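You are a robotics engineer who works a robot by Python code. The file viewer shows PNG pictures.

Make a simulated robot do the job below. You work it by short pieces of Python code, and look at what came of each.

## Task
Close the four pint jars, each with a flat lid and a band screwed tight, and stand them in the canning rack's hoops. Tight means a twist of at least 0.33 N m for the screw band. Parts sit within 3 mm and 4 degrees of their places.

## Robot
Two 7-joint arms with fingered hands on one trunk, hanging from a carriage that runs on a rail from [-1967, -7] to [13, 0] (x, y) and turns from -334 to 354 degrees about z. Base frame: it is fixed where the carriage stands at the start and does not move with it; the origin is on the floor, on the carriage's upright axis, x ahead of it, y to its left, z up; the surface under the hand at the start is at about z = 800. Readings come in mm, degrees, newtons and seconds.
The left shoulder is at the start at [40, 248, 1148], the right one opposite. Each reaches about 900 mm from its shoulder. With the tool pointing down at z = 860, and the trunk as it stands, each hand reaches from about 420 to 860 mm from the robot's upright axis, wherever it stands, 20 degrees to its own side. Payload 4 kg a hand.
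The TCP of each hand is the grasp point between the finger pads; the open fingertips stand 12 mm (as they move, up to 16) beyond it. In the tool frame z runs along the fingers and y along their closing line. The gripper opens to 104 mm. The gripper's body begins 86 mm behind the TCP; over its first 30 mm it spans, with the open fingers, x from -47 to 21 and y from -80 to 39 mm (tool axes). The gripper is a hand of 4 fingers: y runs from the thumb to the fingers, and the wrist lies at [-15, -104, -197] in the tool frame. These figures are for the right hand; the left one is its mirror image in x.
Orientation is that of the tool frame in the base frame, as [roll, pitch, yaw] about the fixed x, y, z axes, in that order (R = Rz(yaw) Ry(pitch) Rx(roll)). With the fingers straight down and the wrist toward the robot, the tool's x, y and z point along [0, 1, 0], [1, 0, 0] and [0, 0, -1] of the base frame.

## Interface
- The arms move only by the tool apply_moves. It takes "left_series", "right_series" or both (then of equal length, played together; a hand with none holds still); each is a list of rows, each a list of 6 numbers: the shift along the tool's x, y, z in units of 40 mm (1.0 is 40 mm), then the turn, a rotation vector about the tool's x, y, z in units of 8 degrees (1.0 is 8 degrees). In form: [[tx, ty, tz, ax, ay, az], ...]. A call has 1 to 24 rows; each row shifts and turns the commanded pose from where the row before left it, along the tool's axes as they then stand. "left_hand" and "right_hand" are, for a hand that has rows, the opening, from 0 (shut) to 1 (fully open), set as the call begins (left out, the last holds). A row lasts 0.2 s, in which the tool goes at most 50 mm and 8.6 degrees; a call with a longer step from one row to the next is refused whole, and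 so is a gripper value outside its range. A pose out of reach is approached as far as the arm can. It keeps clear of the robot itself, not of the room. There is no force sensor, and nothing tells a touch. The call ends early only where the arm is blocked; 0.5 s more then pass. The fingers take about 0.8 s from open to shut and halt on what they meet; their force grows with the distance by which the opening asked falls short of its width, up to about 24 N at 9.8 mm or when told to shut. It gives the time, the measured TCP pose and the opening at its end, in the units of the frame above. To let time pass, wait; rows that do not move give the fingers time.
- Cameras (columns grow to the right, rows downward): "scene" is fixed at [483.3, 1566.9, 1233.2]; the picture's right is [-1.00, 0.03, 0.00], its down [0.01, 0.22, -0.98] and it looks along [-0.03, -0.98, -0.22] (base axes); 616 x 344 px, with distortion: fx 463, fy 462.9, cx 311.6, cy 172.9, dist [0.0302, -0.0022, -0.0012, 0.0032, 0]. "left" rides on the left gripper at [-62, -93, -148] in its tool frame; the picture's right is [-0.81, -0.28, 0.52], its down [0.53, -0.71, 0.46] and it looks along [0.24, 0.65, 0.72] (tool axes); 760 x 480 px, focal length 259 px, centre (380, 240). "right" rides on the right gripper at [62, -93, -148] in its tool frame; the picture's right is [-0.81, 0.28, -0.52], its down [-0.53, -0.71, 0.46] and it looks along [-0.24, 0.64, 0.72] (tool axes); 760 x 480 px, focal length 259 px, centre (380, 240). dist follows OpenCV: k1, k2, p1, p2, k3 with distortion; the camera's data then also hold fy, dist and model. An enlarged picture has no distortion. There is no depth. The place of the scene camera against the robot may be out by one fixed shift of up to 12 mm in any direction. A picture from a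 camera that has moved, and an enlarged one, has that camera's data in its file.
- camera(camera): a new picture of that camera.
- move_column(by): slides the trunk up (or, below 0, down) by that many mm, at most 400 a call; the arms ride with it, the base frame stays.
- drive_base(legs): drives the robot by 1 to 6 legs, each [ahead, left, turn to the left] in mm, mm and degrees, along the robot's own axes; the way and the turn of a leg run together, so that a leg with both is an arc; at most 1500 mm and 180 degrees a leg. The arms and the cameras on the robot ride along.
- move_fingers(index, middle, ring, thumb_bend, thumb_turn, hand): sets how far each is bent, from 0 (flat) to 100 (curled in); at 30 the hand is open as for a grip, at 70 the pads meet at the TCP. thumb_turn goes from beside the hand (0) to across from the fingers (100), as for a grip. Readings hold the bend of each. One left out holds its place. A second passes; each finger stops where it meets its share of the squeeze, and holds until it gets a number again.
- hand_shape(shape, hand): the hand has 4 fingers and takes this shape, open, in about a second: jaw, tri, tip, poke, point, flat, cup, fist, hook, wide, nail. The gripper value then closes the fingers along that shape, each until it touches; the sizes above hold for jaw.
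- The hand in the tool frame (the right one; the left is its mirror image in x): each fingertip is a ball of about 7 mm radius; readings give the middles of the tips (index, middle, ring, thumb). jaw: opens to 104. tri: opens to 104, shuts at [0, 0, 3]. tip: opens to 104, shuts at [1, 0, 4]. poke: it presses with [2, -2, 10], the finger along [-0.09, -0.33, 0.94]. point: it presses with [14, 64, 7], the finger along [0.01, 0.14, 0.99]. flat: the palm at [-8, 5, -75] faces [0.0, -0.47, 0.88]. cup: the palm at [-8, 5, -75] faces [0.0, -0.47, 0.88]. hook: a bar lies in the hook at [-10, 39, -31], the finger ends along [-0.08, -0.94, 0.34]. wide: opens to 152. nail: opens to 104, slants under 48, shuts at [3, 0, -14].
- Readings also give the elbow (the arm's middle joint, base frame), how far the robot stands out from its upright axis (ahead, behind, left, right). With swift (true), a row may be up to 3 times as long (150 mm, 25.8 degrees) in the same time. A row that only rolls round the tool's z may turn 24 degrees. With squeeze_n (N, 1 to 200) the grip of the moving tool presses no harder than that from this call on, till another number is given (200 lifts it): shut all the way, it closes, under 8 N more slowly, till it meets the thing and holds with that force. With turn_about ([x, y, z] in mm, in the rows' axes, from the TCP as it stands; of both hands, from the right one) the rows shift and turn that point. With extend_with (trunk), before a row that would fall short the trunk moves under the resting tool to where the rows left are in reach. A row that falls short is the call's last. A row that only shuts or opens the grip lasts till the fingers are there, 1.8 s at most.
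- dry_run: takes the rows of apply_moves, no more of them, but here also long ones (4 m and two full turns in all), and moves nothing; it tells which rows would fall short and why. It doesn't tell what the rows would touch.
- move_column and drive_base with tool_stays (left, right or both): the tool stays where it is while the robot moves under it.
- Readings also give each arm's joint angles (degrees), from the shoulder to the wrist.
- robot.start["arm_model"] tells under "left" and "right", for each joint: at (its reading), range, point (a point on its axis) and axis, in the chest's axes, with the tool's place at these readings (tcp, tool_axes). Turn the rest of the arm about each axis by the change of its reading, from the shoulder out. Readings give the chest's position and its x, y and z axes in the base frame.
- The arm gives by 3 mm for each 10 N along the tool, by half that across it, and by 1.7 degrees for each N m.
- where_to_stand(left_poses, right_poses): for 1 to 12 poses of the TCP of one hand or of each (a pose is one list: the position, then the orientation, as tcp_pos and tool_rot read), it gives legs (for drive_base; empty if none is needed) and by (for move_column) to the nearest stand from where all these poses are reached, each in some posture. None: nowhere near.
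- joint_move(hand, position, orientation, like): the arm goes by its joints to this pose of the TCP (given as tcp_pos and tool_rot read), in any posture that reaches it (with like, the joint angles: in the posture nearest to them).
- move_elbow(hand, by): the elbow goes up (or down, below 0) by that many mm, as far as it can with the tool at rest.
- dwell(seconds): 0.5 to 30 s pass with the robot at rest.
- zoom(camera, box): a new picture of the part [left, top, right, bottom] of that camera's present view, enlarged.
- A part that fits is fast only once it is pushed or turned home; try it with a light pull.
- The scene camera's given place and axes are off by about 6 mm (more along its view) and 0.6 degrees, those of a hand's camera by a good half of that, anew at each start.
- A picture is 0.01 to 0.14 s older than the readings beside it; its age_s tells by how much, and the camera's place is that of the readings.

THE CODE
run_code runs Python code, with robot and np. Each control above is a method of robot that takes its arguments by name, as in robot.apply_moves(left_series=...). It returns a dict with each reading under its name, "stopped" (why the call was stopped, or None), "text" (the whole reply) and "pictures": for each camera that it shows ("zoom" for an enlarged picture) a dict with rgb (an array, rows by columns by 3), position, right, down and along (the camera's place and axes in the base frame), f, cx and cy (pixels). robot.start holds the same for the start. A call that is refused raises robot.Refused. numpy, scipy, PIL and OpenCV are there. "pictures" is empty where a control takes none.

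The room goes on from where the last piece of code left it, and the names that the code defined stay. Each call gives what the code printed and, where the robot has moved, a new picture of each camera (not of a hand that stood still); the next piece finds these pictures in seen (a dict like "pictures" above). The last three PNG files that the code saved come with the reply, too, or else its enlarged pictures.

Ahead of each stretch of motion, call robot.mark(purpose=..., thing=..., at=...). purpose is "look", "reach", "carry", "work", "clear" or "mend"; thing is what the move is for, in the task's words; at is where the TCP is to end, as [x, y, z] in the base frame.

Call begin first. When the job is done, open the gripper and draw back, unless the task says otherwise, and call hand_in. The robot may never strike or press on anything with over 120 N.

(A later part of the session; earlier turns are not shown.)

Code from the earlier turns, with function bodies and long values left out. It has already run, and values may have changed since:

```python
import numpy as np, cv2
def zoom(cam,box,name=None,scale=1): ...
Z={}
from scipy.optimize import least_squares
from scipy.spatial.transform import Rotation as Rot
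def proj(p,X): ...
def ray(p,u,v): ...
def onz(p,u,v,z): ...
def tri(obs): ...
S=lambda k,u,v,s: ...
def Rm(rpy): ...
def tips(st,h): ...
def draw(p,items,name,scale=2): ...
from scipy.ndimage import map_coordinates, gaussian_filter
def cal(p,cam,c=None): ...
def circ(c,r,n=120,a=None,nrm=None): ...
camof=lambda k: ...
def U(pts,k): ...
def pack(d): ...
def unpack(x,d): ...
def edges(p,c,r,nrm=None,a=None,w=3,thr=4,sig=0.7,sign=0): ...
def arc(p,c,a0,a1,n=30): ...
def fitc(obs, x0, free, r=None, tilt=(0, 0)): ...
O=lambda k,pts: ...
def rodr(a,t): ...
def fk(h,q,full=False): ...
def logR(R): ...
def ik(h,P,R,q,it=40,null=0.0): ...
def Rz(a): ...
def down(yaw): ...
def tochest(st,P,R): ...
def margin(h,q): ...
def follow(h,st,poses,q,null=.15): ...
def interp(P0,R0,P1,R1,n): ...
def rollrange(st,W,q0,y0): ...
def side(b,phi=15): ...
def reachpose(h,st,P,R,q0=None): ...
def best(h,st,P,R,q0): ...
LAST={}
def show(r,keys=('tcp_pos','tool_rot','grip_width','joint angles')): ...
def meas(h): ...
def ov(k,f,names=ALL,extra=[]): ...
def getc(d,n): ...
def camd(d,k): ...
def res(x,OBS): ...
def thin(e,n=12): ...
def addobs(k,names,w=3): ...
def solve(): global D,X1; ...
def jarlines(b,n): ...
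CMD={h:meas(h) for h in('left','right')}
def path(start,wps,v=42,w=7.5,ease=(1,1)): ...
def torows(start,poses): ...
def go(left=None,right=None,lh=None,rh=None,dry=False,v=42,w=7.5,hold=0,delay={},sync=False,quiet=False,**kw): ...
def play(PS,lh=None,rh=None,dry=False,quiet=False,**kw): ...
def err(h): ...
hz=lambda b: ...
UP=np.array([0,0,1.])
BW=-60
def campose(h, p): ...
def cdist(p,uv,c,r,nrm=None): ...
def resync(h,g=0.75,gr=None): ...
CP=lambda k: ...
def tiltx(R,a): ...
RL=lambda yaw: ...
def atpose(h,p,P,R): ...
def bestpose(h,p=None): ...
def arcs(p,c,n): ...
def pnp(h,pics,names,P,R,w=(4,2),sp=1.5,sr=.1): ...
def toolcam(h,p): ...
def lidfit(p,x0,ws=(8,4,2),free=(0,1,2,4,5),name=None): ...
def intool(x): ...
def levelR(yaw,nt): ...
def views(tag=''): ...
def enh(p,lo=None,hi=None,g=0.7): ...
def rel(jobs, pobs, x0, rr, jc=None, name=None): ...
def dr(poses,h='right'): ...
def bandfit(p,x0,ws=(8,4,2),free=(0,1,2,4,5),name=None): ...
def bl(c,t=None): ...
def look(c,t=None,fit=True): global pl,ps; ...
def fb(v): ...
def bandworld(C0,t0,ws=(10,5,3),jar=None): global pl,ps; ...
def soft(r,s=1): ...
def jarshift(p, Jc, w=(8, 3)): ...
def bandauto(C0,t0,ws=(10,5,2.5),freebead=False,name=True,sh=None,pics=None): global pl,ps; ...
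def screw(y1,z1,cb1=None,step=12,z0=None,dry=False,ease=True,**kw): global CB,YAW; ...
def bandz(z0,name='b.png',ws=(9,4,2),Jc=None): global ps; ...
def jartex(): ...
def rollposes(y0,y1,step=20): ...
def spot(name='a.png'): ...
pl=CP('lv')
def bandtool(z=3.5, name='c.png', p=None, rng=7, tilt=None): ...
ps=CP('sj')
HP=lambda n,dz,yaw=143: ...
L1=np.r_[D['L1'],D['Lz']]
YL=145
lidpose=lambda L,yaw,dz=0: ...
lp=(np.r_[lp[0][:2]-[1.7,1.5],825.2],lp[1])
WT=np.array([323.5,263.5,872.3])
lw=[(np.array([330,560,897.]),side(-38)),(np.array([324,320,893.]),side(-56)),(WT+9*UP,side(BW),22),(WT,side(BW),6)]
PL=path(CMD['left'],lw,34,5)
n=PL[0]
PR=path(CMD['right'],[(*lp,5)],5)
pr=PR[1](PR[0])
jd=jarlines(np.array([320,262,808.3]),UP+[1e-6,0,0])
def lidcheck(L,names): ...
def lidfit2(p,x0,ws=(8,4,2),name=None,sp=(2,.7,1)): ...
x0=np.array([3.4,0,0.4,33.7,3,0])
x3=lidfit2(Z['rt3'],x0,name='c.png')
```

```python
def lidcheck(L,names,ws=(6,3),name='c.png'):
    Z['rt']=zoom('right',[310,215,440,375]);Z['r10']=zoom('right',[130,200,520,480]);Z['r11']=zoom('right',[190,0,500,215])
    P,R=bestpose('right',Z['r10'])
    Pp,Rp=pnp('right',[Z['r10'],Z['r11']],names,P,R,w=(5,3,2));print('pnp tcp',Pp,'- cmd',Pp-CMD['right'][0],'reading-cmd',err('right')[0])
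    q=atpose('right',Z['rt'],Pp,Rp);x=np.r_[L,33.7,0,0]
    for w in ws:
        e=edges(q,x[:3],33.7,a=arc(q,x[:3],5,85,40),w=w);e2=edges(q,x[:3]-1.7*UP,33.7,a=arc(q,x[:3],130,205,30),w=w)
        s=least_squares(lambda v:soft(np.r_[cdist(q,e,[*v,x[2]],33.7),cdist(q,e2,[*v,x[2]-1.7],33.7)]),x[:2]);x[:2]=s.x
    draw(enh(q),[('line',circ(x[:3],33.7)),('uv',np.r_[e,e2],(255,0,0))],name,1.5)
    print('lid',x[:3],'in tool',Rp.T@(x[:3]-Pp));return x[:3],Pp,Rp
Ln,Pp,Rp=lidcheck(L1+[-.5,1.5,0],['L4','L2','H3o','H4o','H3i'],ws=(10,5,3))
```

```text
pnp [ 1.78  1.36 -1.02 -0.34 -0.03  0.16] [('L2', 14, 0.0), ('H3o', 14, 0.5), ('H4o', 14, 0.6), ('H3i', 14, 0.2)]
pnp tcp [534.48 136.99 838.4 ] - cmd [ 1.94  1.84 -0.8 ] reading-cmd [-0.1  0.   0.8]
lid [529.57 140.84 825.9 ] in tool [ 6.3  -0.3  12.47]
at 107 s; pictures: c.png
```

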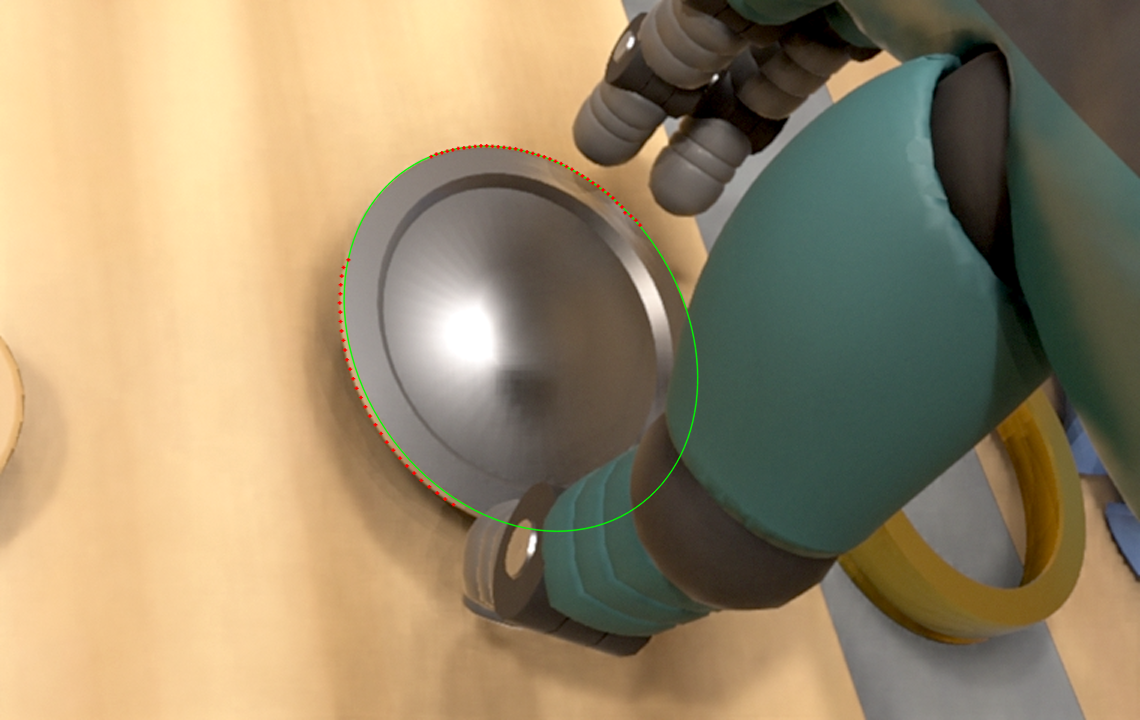

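```python
RL=lambda yaw,a=-1.3:tiltx(down(yaw),a)
def lidtarget(L,yaw,off,xo=2.8): return (np.r_[L[:2]-off[:2],827.4-off[2]]-down(yaw)@np.array([xo,0,0]),RL(yaw))
lp=lidtarget(Ln,YL,np.array([2.1,2.0,0.2]))
robot.mark(purpose='mend',thing='second flat lid',at=list(map(float,lp[0])))
r=go(right=[(lp[0]+9*UP,lp[1],4),(*lp,6)],rh=0.80)
_=lidcheck(Ln,['L4','L2','H3o','H4o','H3i'])
```

```text
t 108.0 stopped None chest [-0.1, 0.6, 1217.8] [-4.5, -2.4, 24.5]
  left [325.4, 261.4, 872.1] [179.9, 75.0, 120.0] 74.3 [-25.1, 17.9, -2.9, 119.5, 81.8, -38.3, 10.7]
  right [530.8, 138.5, 827.7] [178.5, 0.2, 144.9] 84.5 [76.2, 43.4, -104.1, 104.4, -138.9, 42.0, -125.9]
  err right [1.  1.3 0.5] [ 0.05 -0.28 -0.1 ]
pnp [ 2.35  1.16 -0.58  0.04 -0.   -0.04] [('L2', 14, 0.1), ('H4o', 14, 0.1), ('H3i', 14, 1.3)]
pnp tcp [532.68 139.27 826.5 ] - cmd [ 2.92  2.03 -0.7 ] reading-cmd [1.  1.3 0.5]
lid [530.33 141.05 825.9 ] in tool [2.95 0.09 0.6 ]
at 108 s; pictures: scene, right, c.png
```

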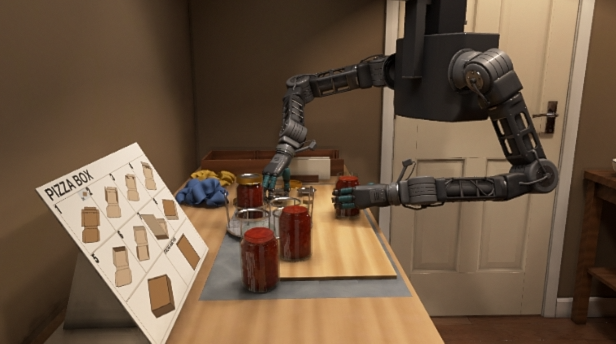

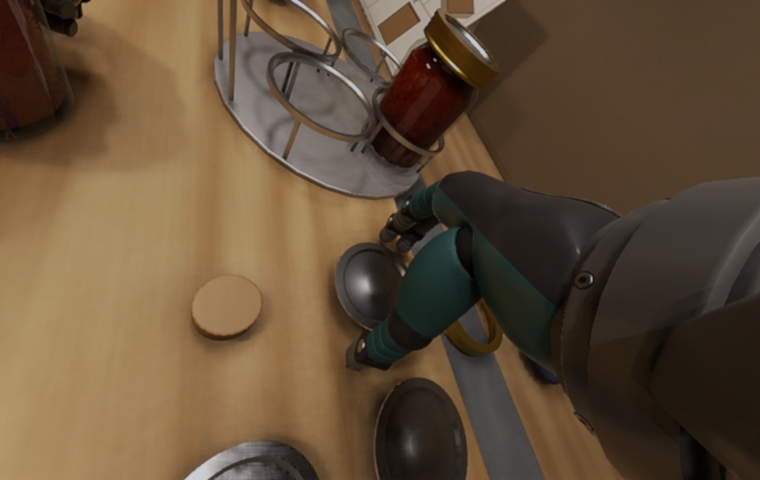

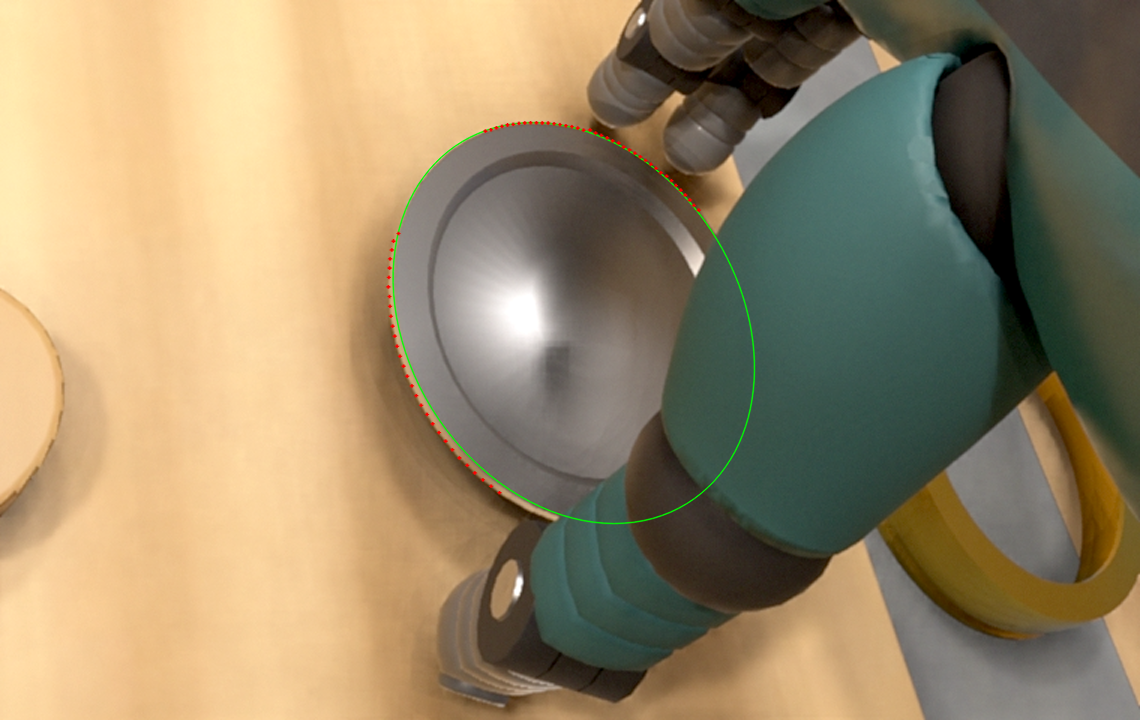

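```python
Z['rt']=zoom('right',[320,215,440,365])
go(right=[(CMD['right'][0]+0.7*UP,CMD['right'][1])],rh=0.596,hold=4,quiet=True);print(LAST['right_fingertips'],LAST['right_grip_width'])
Z['rt2']=zoom('right',[320,215,440,365])
x0=np.array([3.0,0,-1.2,33.7,1.3,0])
print(lidfit2(Z['rt'],x0));x3=lidfit2(Z['rt2'],x0,name='c.png');print(x3)
Z['sv']=zoom('scene',[255,170,305,202],'b.png',2)
```

```text
[[8.7, 36.4, 4.4], [-9.5, 32.3, 3.5], [-25.2, -6.3, -57.9], [0.0, -37.7, 3.4]] 55.5
[ 2.71 -0.08 -0.79 33.7   0.65 -0.36]
[ 3.79 -0.17 -1.08 33.7   2.99  0.04]
at 110 s; pictures: scene, right, c.png, b.png
```

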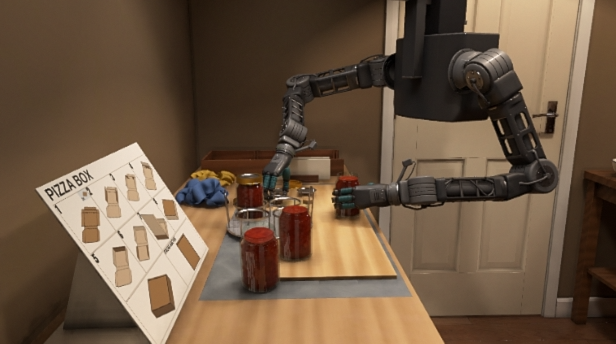

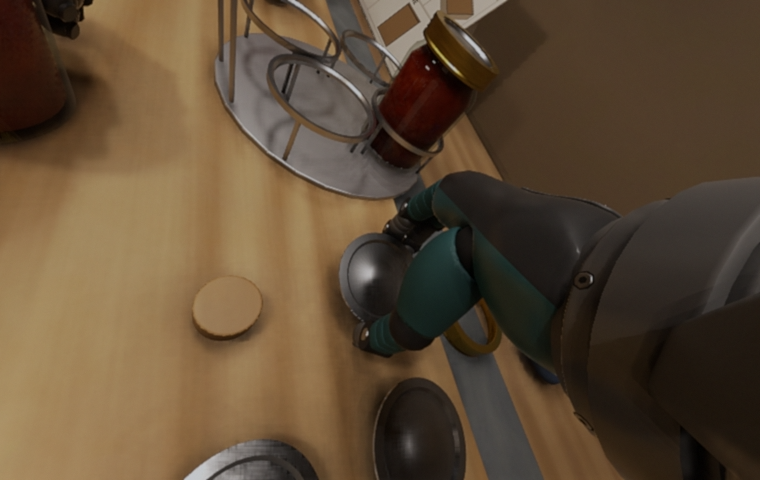

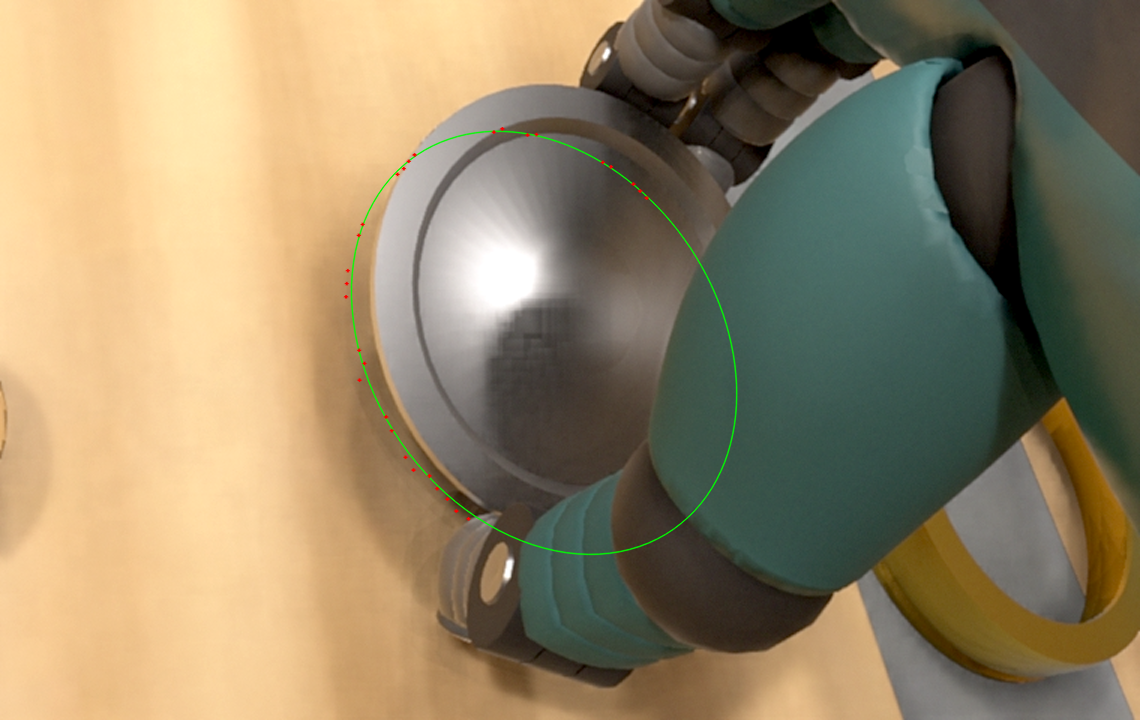

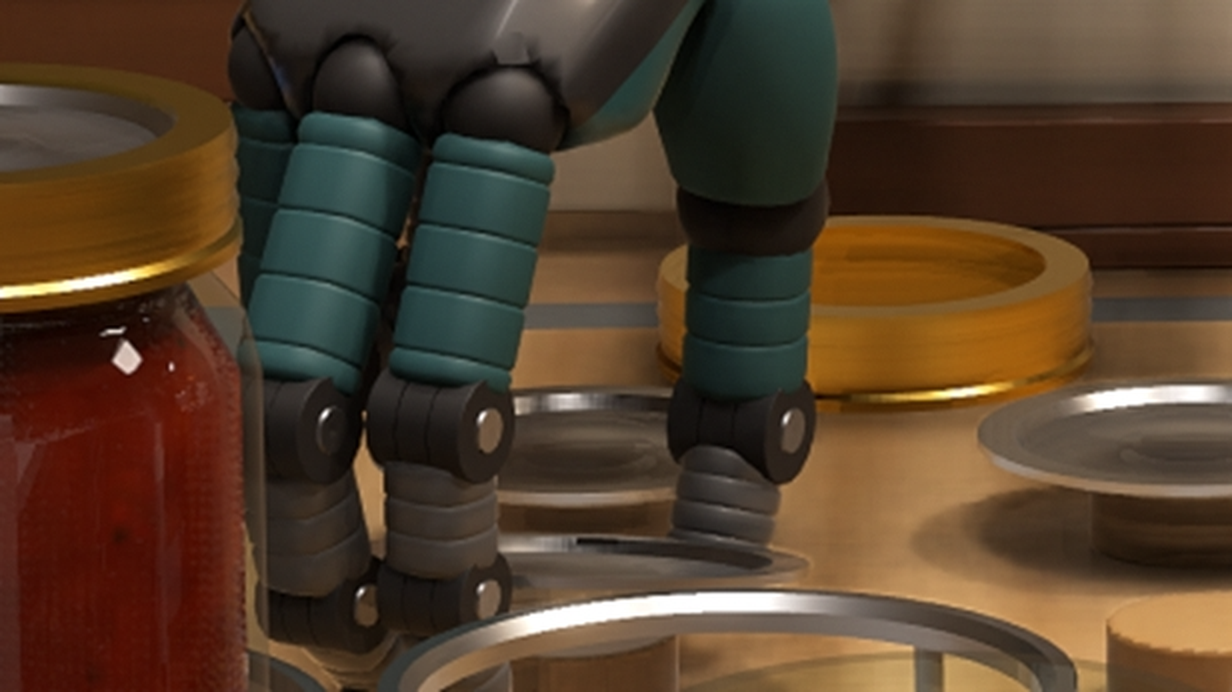

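```python
robot.mark(purpose='mend',thing='second flat lid',at=list(map(float,CMD['right'][0]+1.6*UP)))
r=go(right=[(CMD['right'][0]+1.6*UP,CMD['right'][1])],rh=0.76,hold=2)
def lidsearch(p,z,t,rng=8):
    q=toolcam('right',enh(p))
    im=gaussian_filter(q['rgb'].astype(float),(1.2,1.2,0));G=np.minimum(np.sqrt(sum(np.gradient(im[...,c],axis=a)**2 for c in range(3) for a in(0,1))),8)
    best=(-1,);a=arc(q,[0,0,0],0,200,50)
    for dx in np.arange(-rng,rng+.1,.5):
        for dy in np.arange(-rng,rng+.1,.5):
            c=np.array([dx,dy,z]);uv=proj(q,circ(c,33.7,a=a,nrm=t));s=map_coordinates(G,[uv[:,1],uv[:,0]],order=1).mean()
            if s>best[0]:best=(s,c)
    return np.r_[best[1],33.7,t]
Z['rt']=zoom('right',[320,215,440,365])
x0=lidsearch(Z['rt'],-3,[1.3,0]);print(x0);x=lidfit2(Z['rt'],x0,ws=(3,2),name='c.png',sp=(2,2,1));print(x)
Z['sv']=zoom('scene',[255,170,305,202],'b.png',2)
```

```text
t 111.4 stopped None chest [-0.1, 0.6, 1217.8] [-4.5, -2.4, 24.5]
  left [325.5, 261.5, 872.1] [179.9, 75.0, 120.0] 74.3 [-25.1, 17.9, -2.9, 119.5, 81.8, -38.3, 10.7]
  right [529.7, 137.9, 829.1] [178.5, 0.2, 144.9] 78.1 [76.5, 43.6, -104.0, 104.7, -138.7, 42.2, -126.0]
  err right [-0.1  0.7 -0.4] [ 0.05 -0.28 -0.1 ]
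[ 4.5 -0.5 -3.  33.7  1.3  0. ]
[ 4.6  -0.53 -2.79 33.7   1.14 -0.25]
at 111 s; pictures: scene, right, c.png, b.png
```

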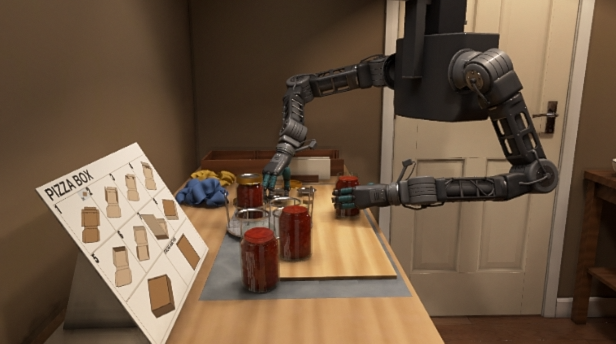

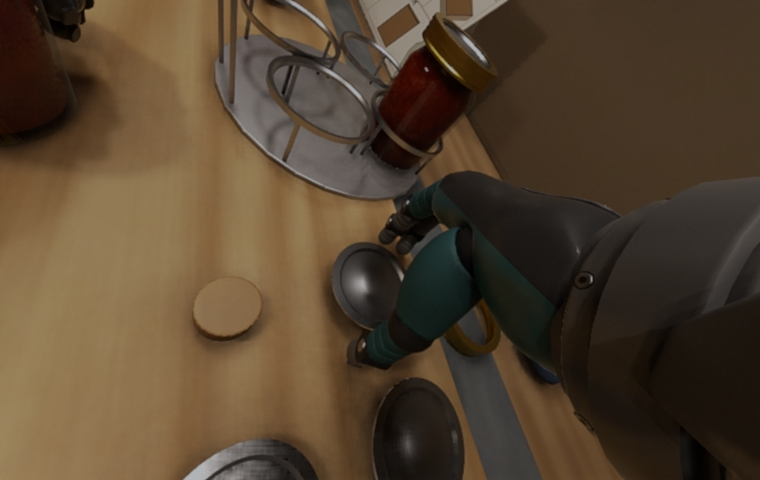

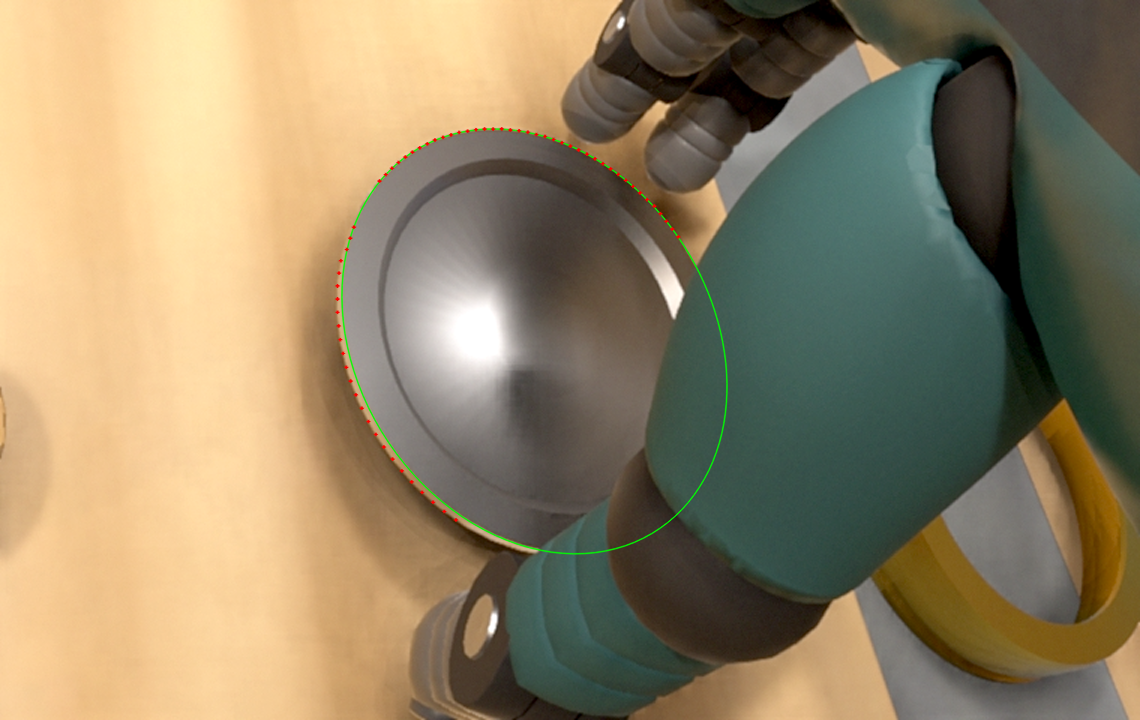

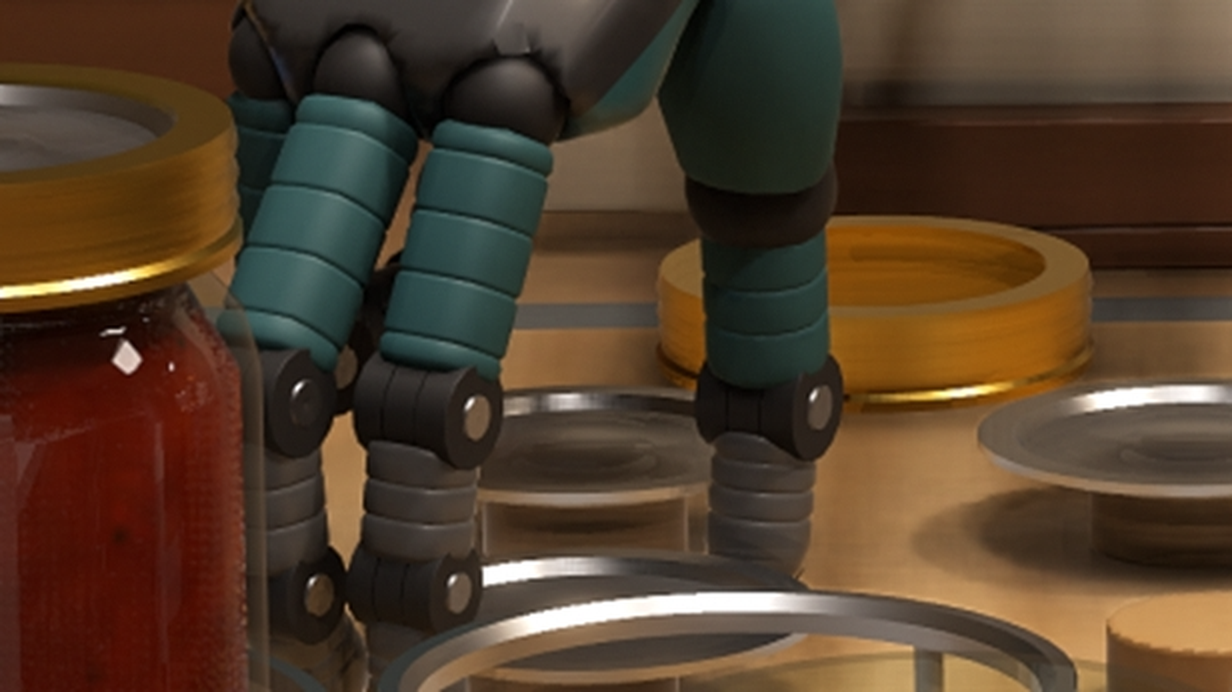

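```python
go(right=[CMD['right']],rh=0.606,squeeze_n=3,hold=4,quiet=True);print(LAST['right_fingertips'],LAST['right_grip_width'])
Z['rt2']=zoom('right',[320,215,440,365])
x3=lidfit2(Z['rt2'],x,name='c.png',sp=(2,1,1));print(x3)
```

```text
[[9.3, 39.0, 4.0], [-9.2, 37.7, 4.2], [-24.6, -6.8, -58.4], [0.1, -39.8, 3.1]] 61.8
[ 5.04  0.23 -3.29 33.7  -0.53  0.82]
at 113 s; pictures: scene, right, c.png
```

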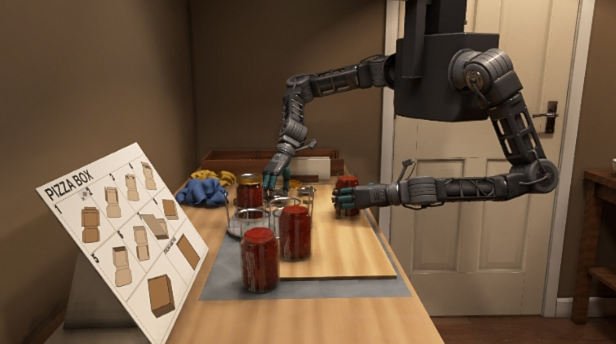

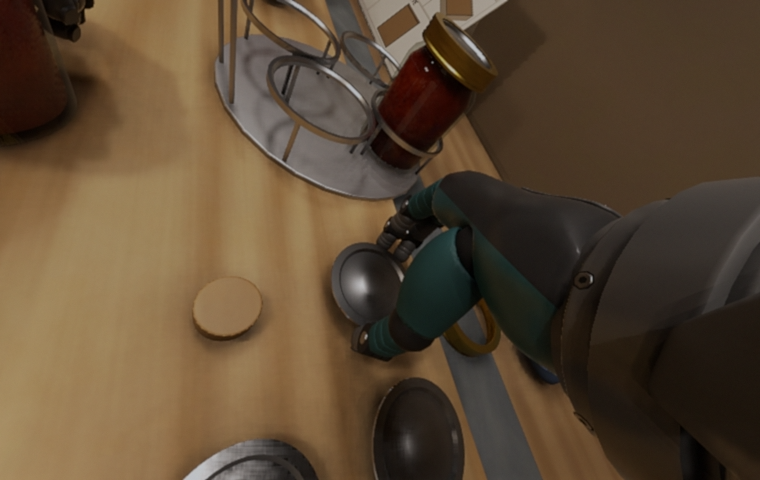

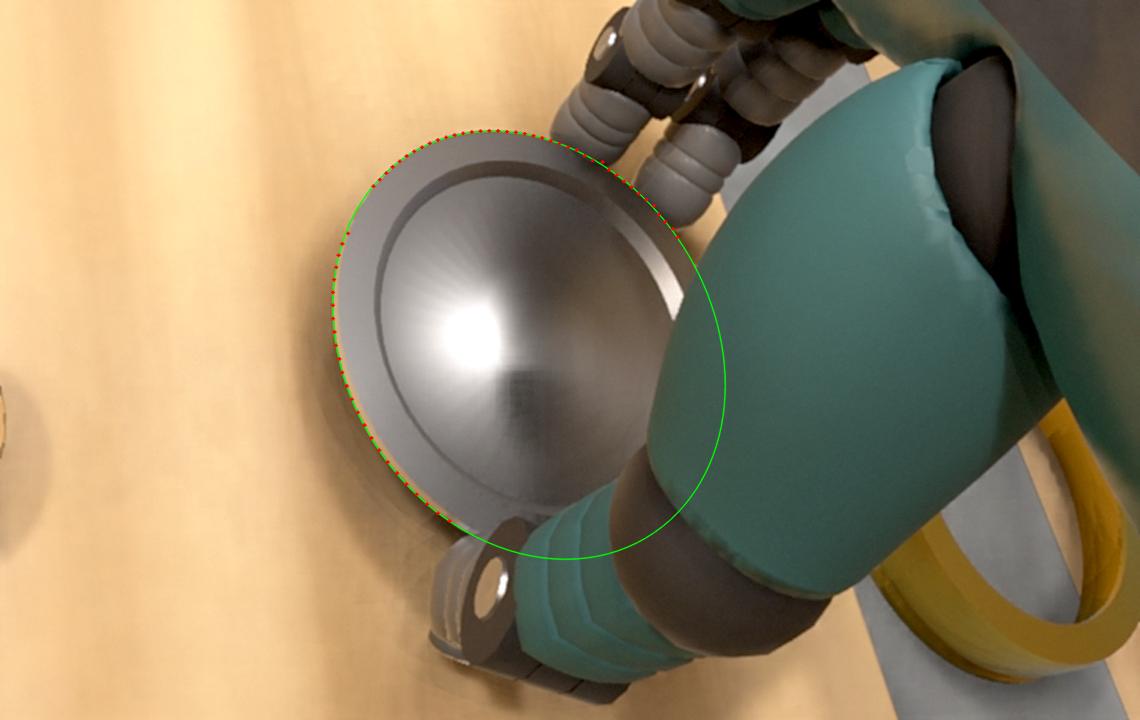

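```python
robot.mark(purpose='carry',thing='second flat lid',at=list(map(float,CMD['right'][0]+12*UP)))
r=go(right=[(CMD['right'][0]+12*UP,CMD['right'][1])],v=8);print(LAST['right_fingertips'])
Z['rt3']=zoom('right',[320,215,440,365])
x3=lidfit2(Z['rt3'],x,name='c.png',sp=(2,1,1));print(x3)
```

```text
t 114.1 stopped None chest [-0.1, 0.6, 1217.8] [-4.5, -2.4, 24.5]
  left [325.5, 261.5, 872.1] [179.9, 75.0, 120.0] 74.3 [-25.1, 17.9, -2.9, 119.5, 81.8, -38.3, 10.7]
  right [528.5, 138.8, 843.0] [178.5, 0.2, 144.9] 62.2 [77.7, 44.1, -103.6, 105.9, -137.2, 43.2, -126.7]
  err right [-1.3  1.6  1.5] [ 0.05 -0.28 -0.1 ]
[[9.3, 39.0, 4.0], [-8.9, 38.7, 4.6], [-24.8, -6.8, -56.9], [-0.1, -39.8, 3.2]]
[ 4.92  0.23 -3.67 33.7  -0.75  0.19]
at 114 s; pictures: scene, right, c.png
```

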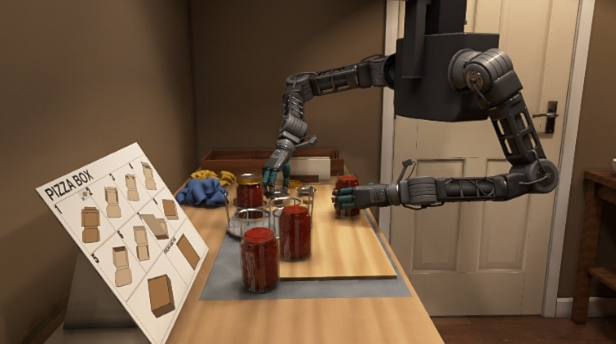

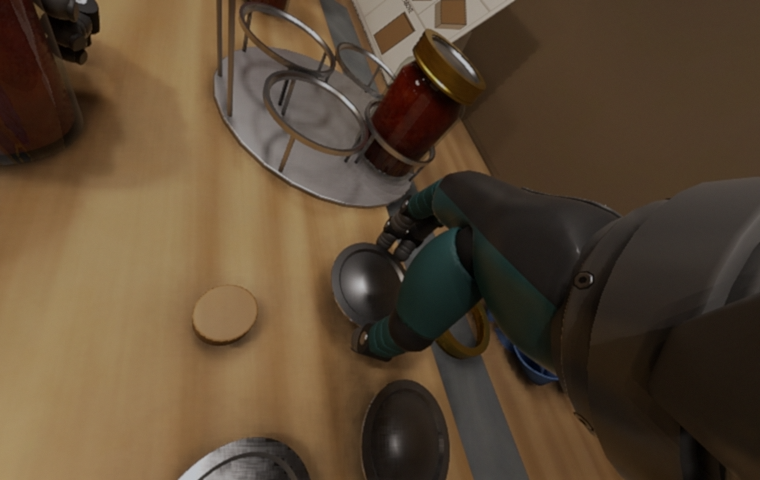

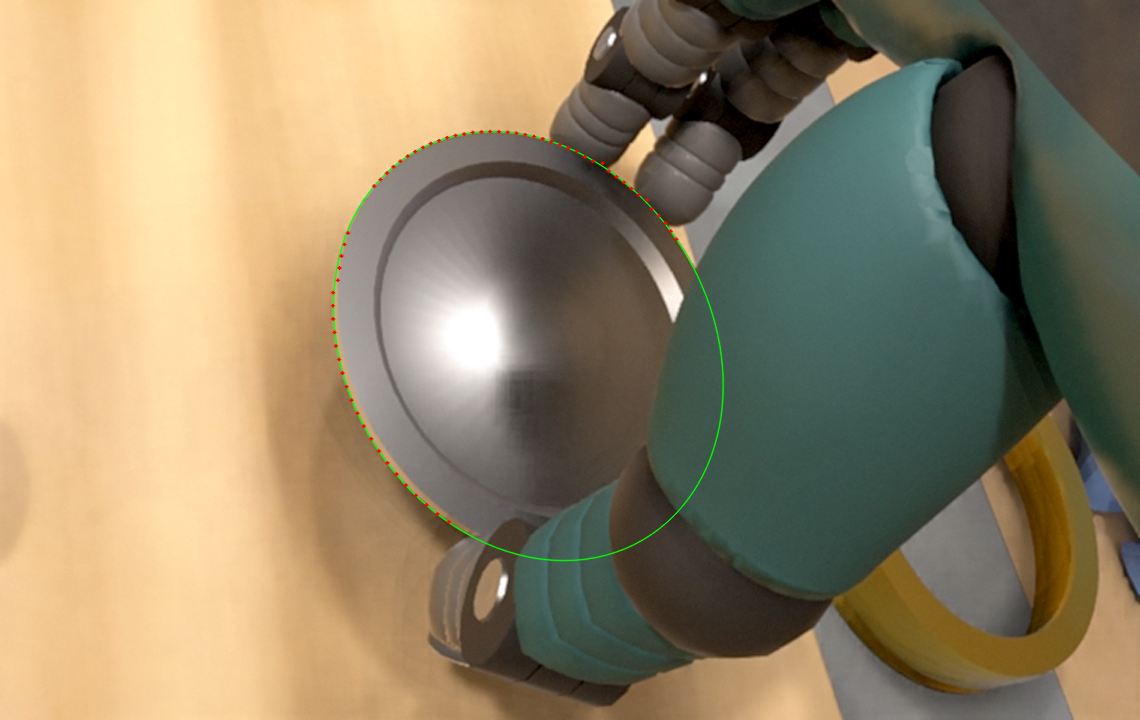

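```python
def redmask(p):
    im=p['rgb'].astype(float);return (im[...,0]>1.7*im[...,1]+6)
def jarfit(J0,name=False):
    global pl,ps
    Z['lv']=zoom('left',[370,160,520,305]);Z['sv']=zoom('scene',[320,158,374,190]);pl,ps=CP('lv'),CP('sv')
    v=np.r_[J0,0,-1.35,1.7]
    def red(p):
        im=p['rgb'].astype(float);c=(im[...,0]-1.0*im[...,1])/(im.sum(2)+20)*300;q=dict(p);q['rgb']=np.dstack([c]*3);return q
    for w in(14,6,3):
        el=edges(red(pl),v[:3]+v[3:]-12.3*UP,28.95,a=arc(pl,v[:3],-100,100,50),w=w,sig=1.5,sign=-1,thr=2);es=edges(red(ps),v[:3]-12.3*UP,28.95,a=arc(ps,v[:3],-92,92,50),w=w,sig=1.2,sign=-1,thr=2)
        v=least_squares(lambda v:np.r_[soft(cdist(pl,el,v[:3]+v[3:]-12.3*UP,28.95)),soft(cdist(ps,es,v[:3]-12.3*UP,28.95)),(v[3:]-[0,-1.35,1.7])/1.,(v[2]-930.1)/.5],v).x
    if name:
        draw(enh(pl),[('line',circ(v[:3]+v[3:]-12.3*UP,28.95)),('line',circ(v[:3]+v[3:],32.2)),('uv',el,(255,255,0))],'a.png',1.5);draw(enh(ps),[('line',circ(v[:3]-12.3*UP,28.95)),('line',circ(v[:3],32.2)),('uv',es,(255,255,0))],'b.png',2)
    print('jar',v[:3],'left shift',v[3:],len(el),len(es));return v[:3],v[3:]
J,sl=jarfit(np.array([321.3,261.5,930.1]),True)
```

```text
jar [321.57 263.15 930.39] left shift [-0.14 -1.27  2.49] 50 50
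at 114 s; pictures: a.png, b.png
```

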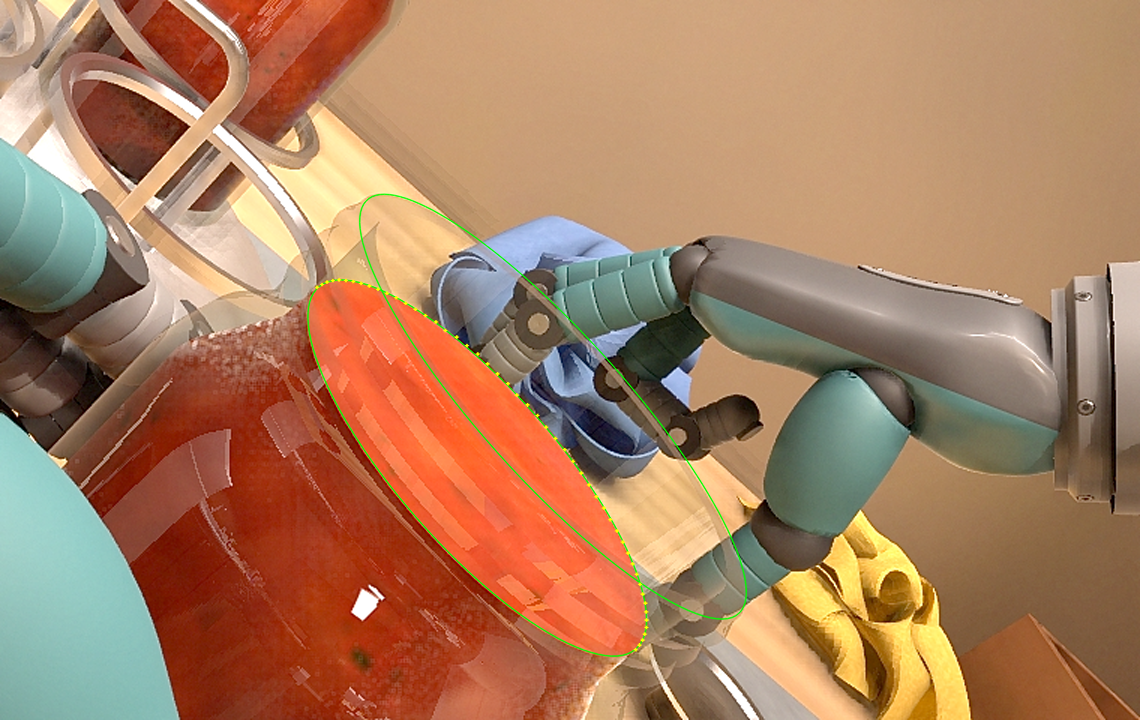

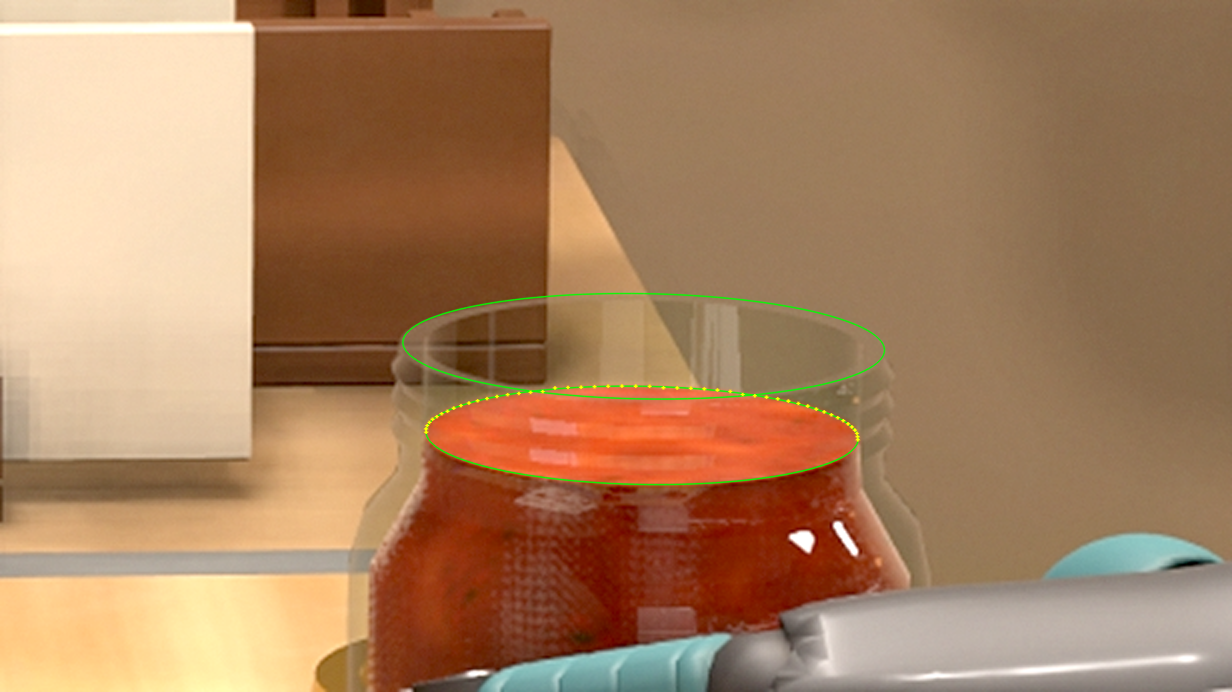

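```python
ct=np.array([5.0,0,3.0]);RLID=RL(150,-1.2)
tgt=J+11*UP-RLID@ct-[-0.5,1.2,0]
robot.mark(purpose='carry',thing='second flat lid',at=list(map(float,tgt)))
wp=[(np.array([505,146,915.]),RL(146)),(np.array([385,215,962.]),RLID),(tgt+[0,0,10],RLID,22),(tgt,RLID,10)]
go(right=wp,dry=True,v=34)
r=go(right=wp,v=34)
def lidworld(C0,t0=(0,0),ws=(14,7,3),refit=True):
    global J,sl
    if refit: J,sl=jarfit(J)
    v=np.r_[C0,t0];cams=[(enh(pl),sl),(enh(ps),np.zeros(3))]
    for w in ws:
        ob=[]
        for p,s_ in cams:
            ob.append((p,s_,edges(p,v[:3]+s_,33.7,v[3:],arc(p,v[:3],-100,100,50),w=w,thr=3)))
        v=least_squares(lambda u:np.r_[np.concatenate([soft(cdist(p,e,u[:3]+s_,33.7,u[3:])) for p,s_,e in ob]),(u[:3]-C0)/3,u[3:]/3],v).x
    for (p,s_,e),f_,sc in zip(ob,('a.png','b.png'),(1.5,2)):
        draw(p,[('line',circ(J+s_-12.3*UP,28.95)),('line',circ(v[:3]+s_,33.7,nrm=v[3:]),(255,0,255)),('uv',e,(255,0,0))],f_,sc)
    print('lid-jar',v[:3]-J,'tilt',v[3:]);return v
vl=lidworld(J+11*UP)
Z['rt3']=zoom('right',[320,215,440,365]);print(lidfit2(Z['rt3'],x3,name='c.png',sp=(2,1,1)))
```

```text
right 12 rows: every row is in reach
right fingertips at the last pose, as now bent (base frame): [[338.0, 298.0, 942.0], [353.0, 289.0, 942.0], [343.0, 240.0, 1002.0], [306.0, 225.0, 941.0]]
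t 116.8 stopped None chest [0.1, 0.5, 1217.8] [-4.5, -2.3, 24.5]
  left [325.4, 261.7, 872.2] [179.6, 75.0, 119.5] 74.8 [-25.1, 18.1, -2.9, 119.5, 82.1, -38.2, 10.6]
  right [326.3, 260.1, 945.0] [178.8, 0.2, 150.3] 62.2 [86.3, 18.6, -99.6, 118.0, -135.3, 68.7, -105.5]
  err right [-0.1  0.7  0.6] [-0.1  -0.17  0.3 ]
jar [321.66 263.44 930.36] left shift [-0.42 -1.28  2.56] 50 49
lid-jar [ 0.28 -1.22 10.73] tilt [0.89 0.23]
[ 5.04  0.05 -3.01 33.7   0.78  0.3 ]
at 117 s; pictures: scene, right, a.png, b.png, c.png
```

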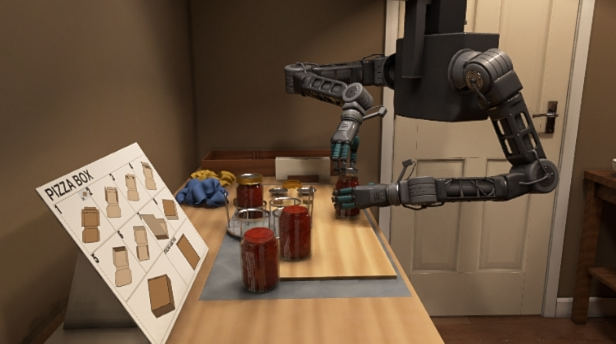

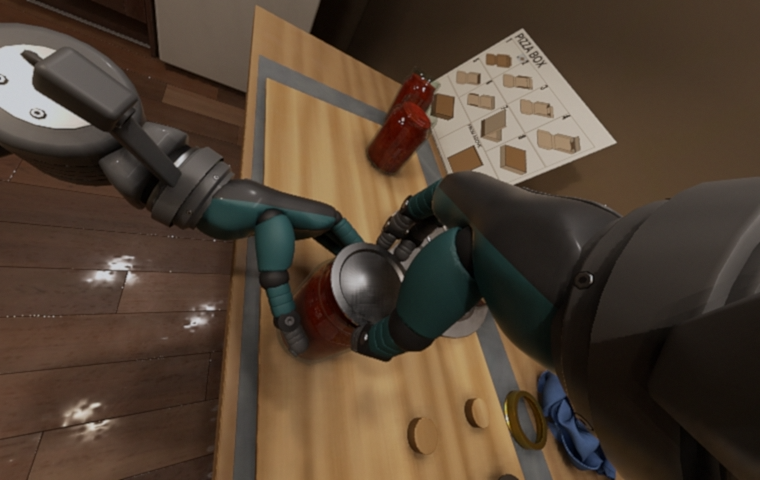

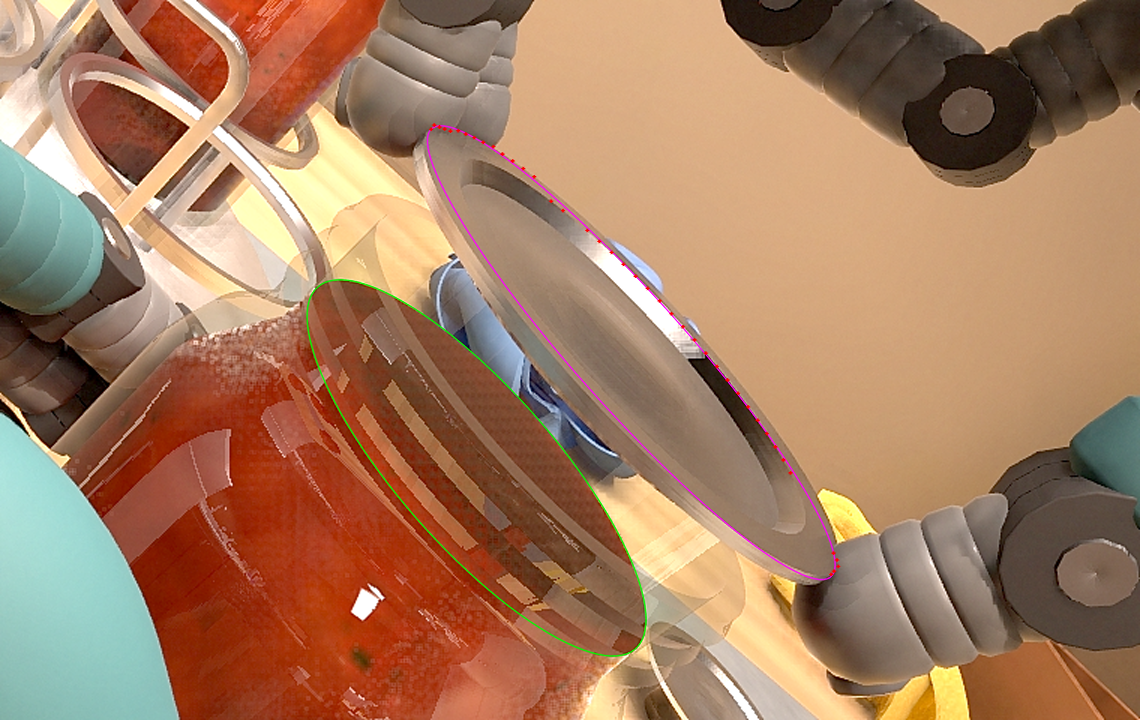

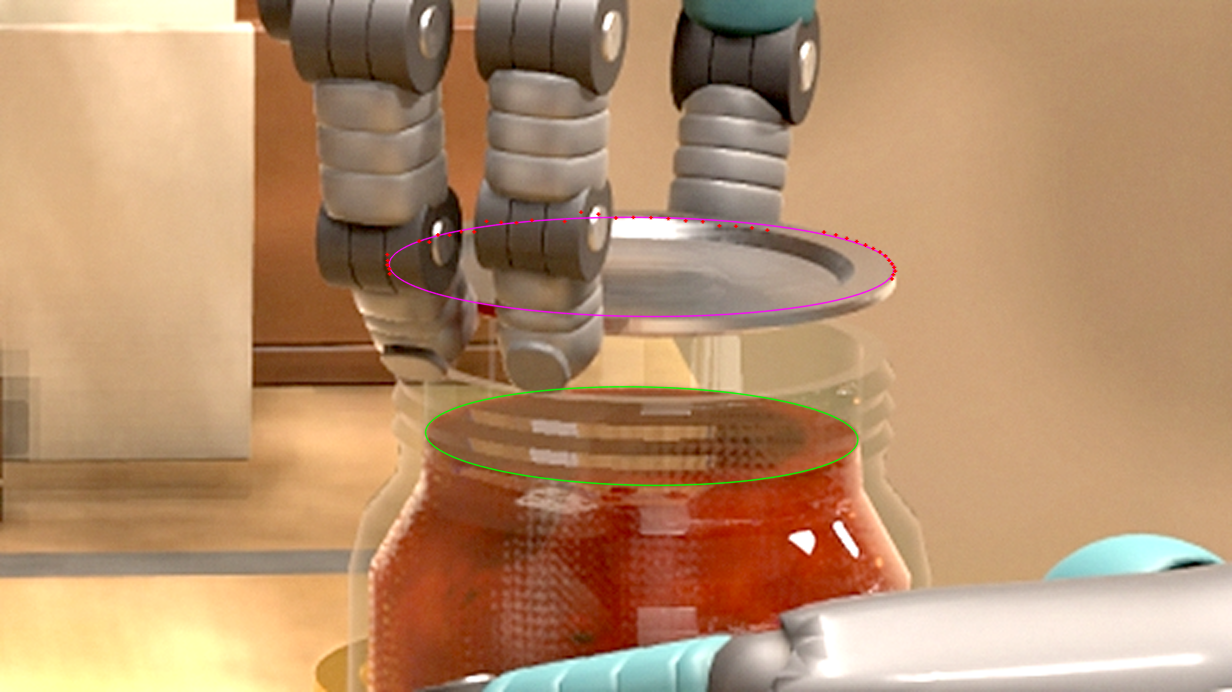

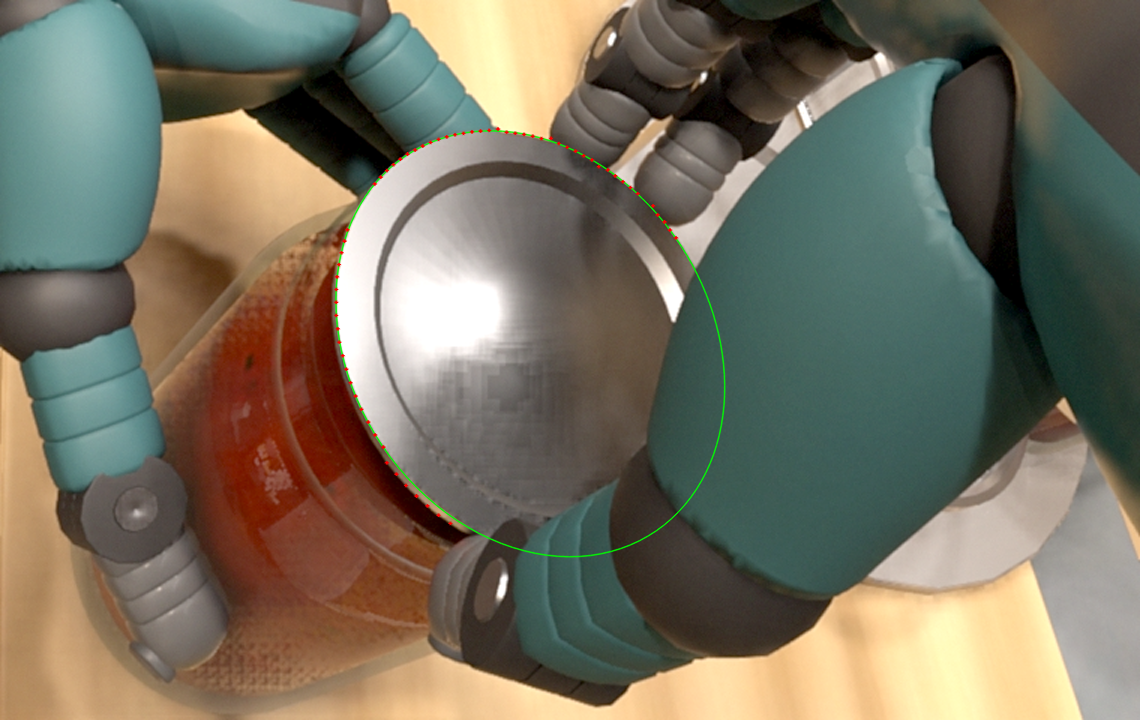

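```python
pc=CMD['right'][0]+[-0.25,1.15,0];Rc=CMD['right'][1]
robot.mark(purpose='carry',thing='second flat lid',at=list(map(float,pc-9.6*UP)))
r=go(right=[(pc-4*UP,Rc),(pc-9.6*UP,Rc)],v=4)
vl=lidworld(J+1.1*UP,refit=True,ws=(8,4,2))
for uv in[(730,440),(800,465),(850,463),(700,400),(683,350),(715,318)]: print(onz(CP('r2'),*U(uv,'r2'),800).round(),onz(CP('r2'),*U(uv,'r2'),830).round())
```

```text
t 117.8 stopped None chest [0.1, 0.5, 1217.8] [-4.5, -2.4, 24.5]
  left [325.4, 261.7, 872.2] [179.6, 75.0, 119.5] 74.8 [-25.1, 18.1, -2.9, 119.5, 82.1, -38.2, 10.6]
  right [325.9, 260.4, 936.4] [178.6, 0.2, 150.3] 62.2 [85.6, 18.3, -100.4, 117.5, -136.5, 68.1, -105.2]
  err right [-0.2 -0.1  1.6] [ 0.07 -0.27  0.3 ]
jar [321.58 263.67 930.35] left shift [-0.62 -1.2   2.64] 20 39
lid-jar [ 0.59 -0.4   1.07] tilt [0.12 0.18]
[696. 101. 800.] [683. 100. 830.]
[705.  56. 800.] [690.  58. 830.]
[723.  28. 800.] [708.  32. 830.]
[710. 130. 800.] [695. 127. 830.]
[735. 157. 800.] [718. 152. 830.]
[767. 154. 800.] [749. 149. 830.]
at 118 s; pictures: scene, right, a.png, b.png
```

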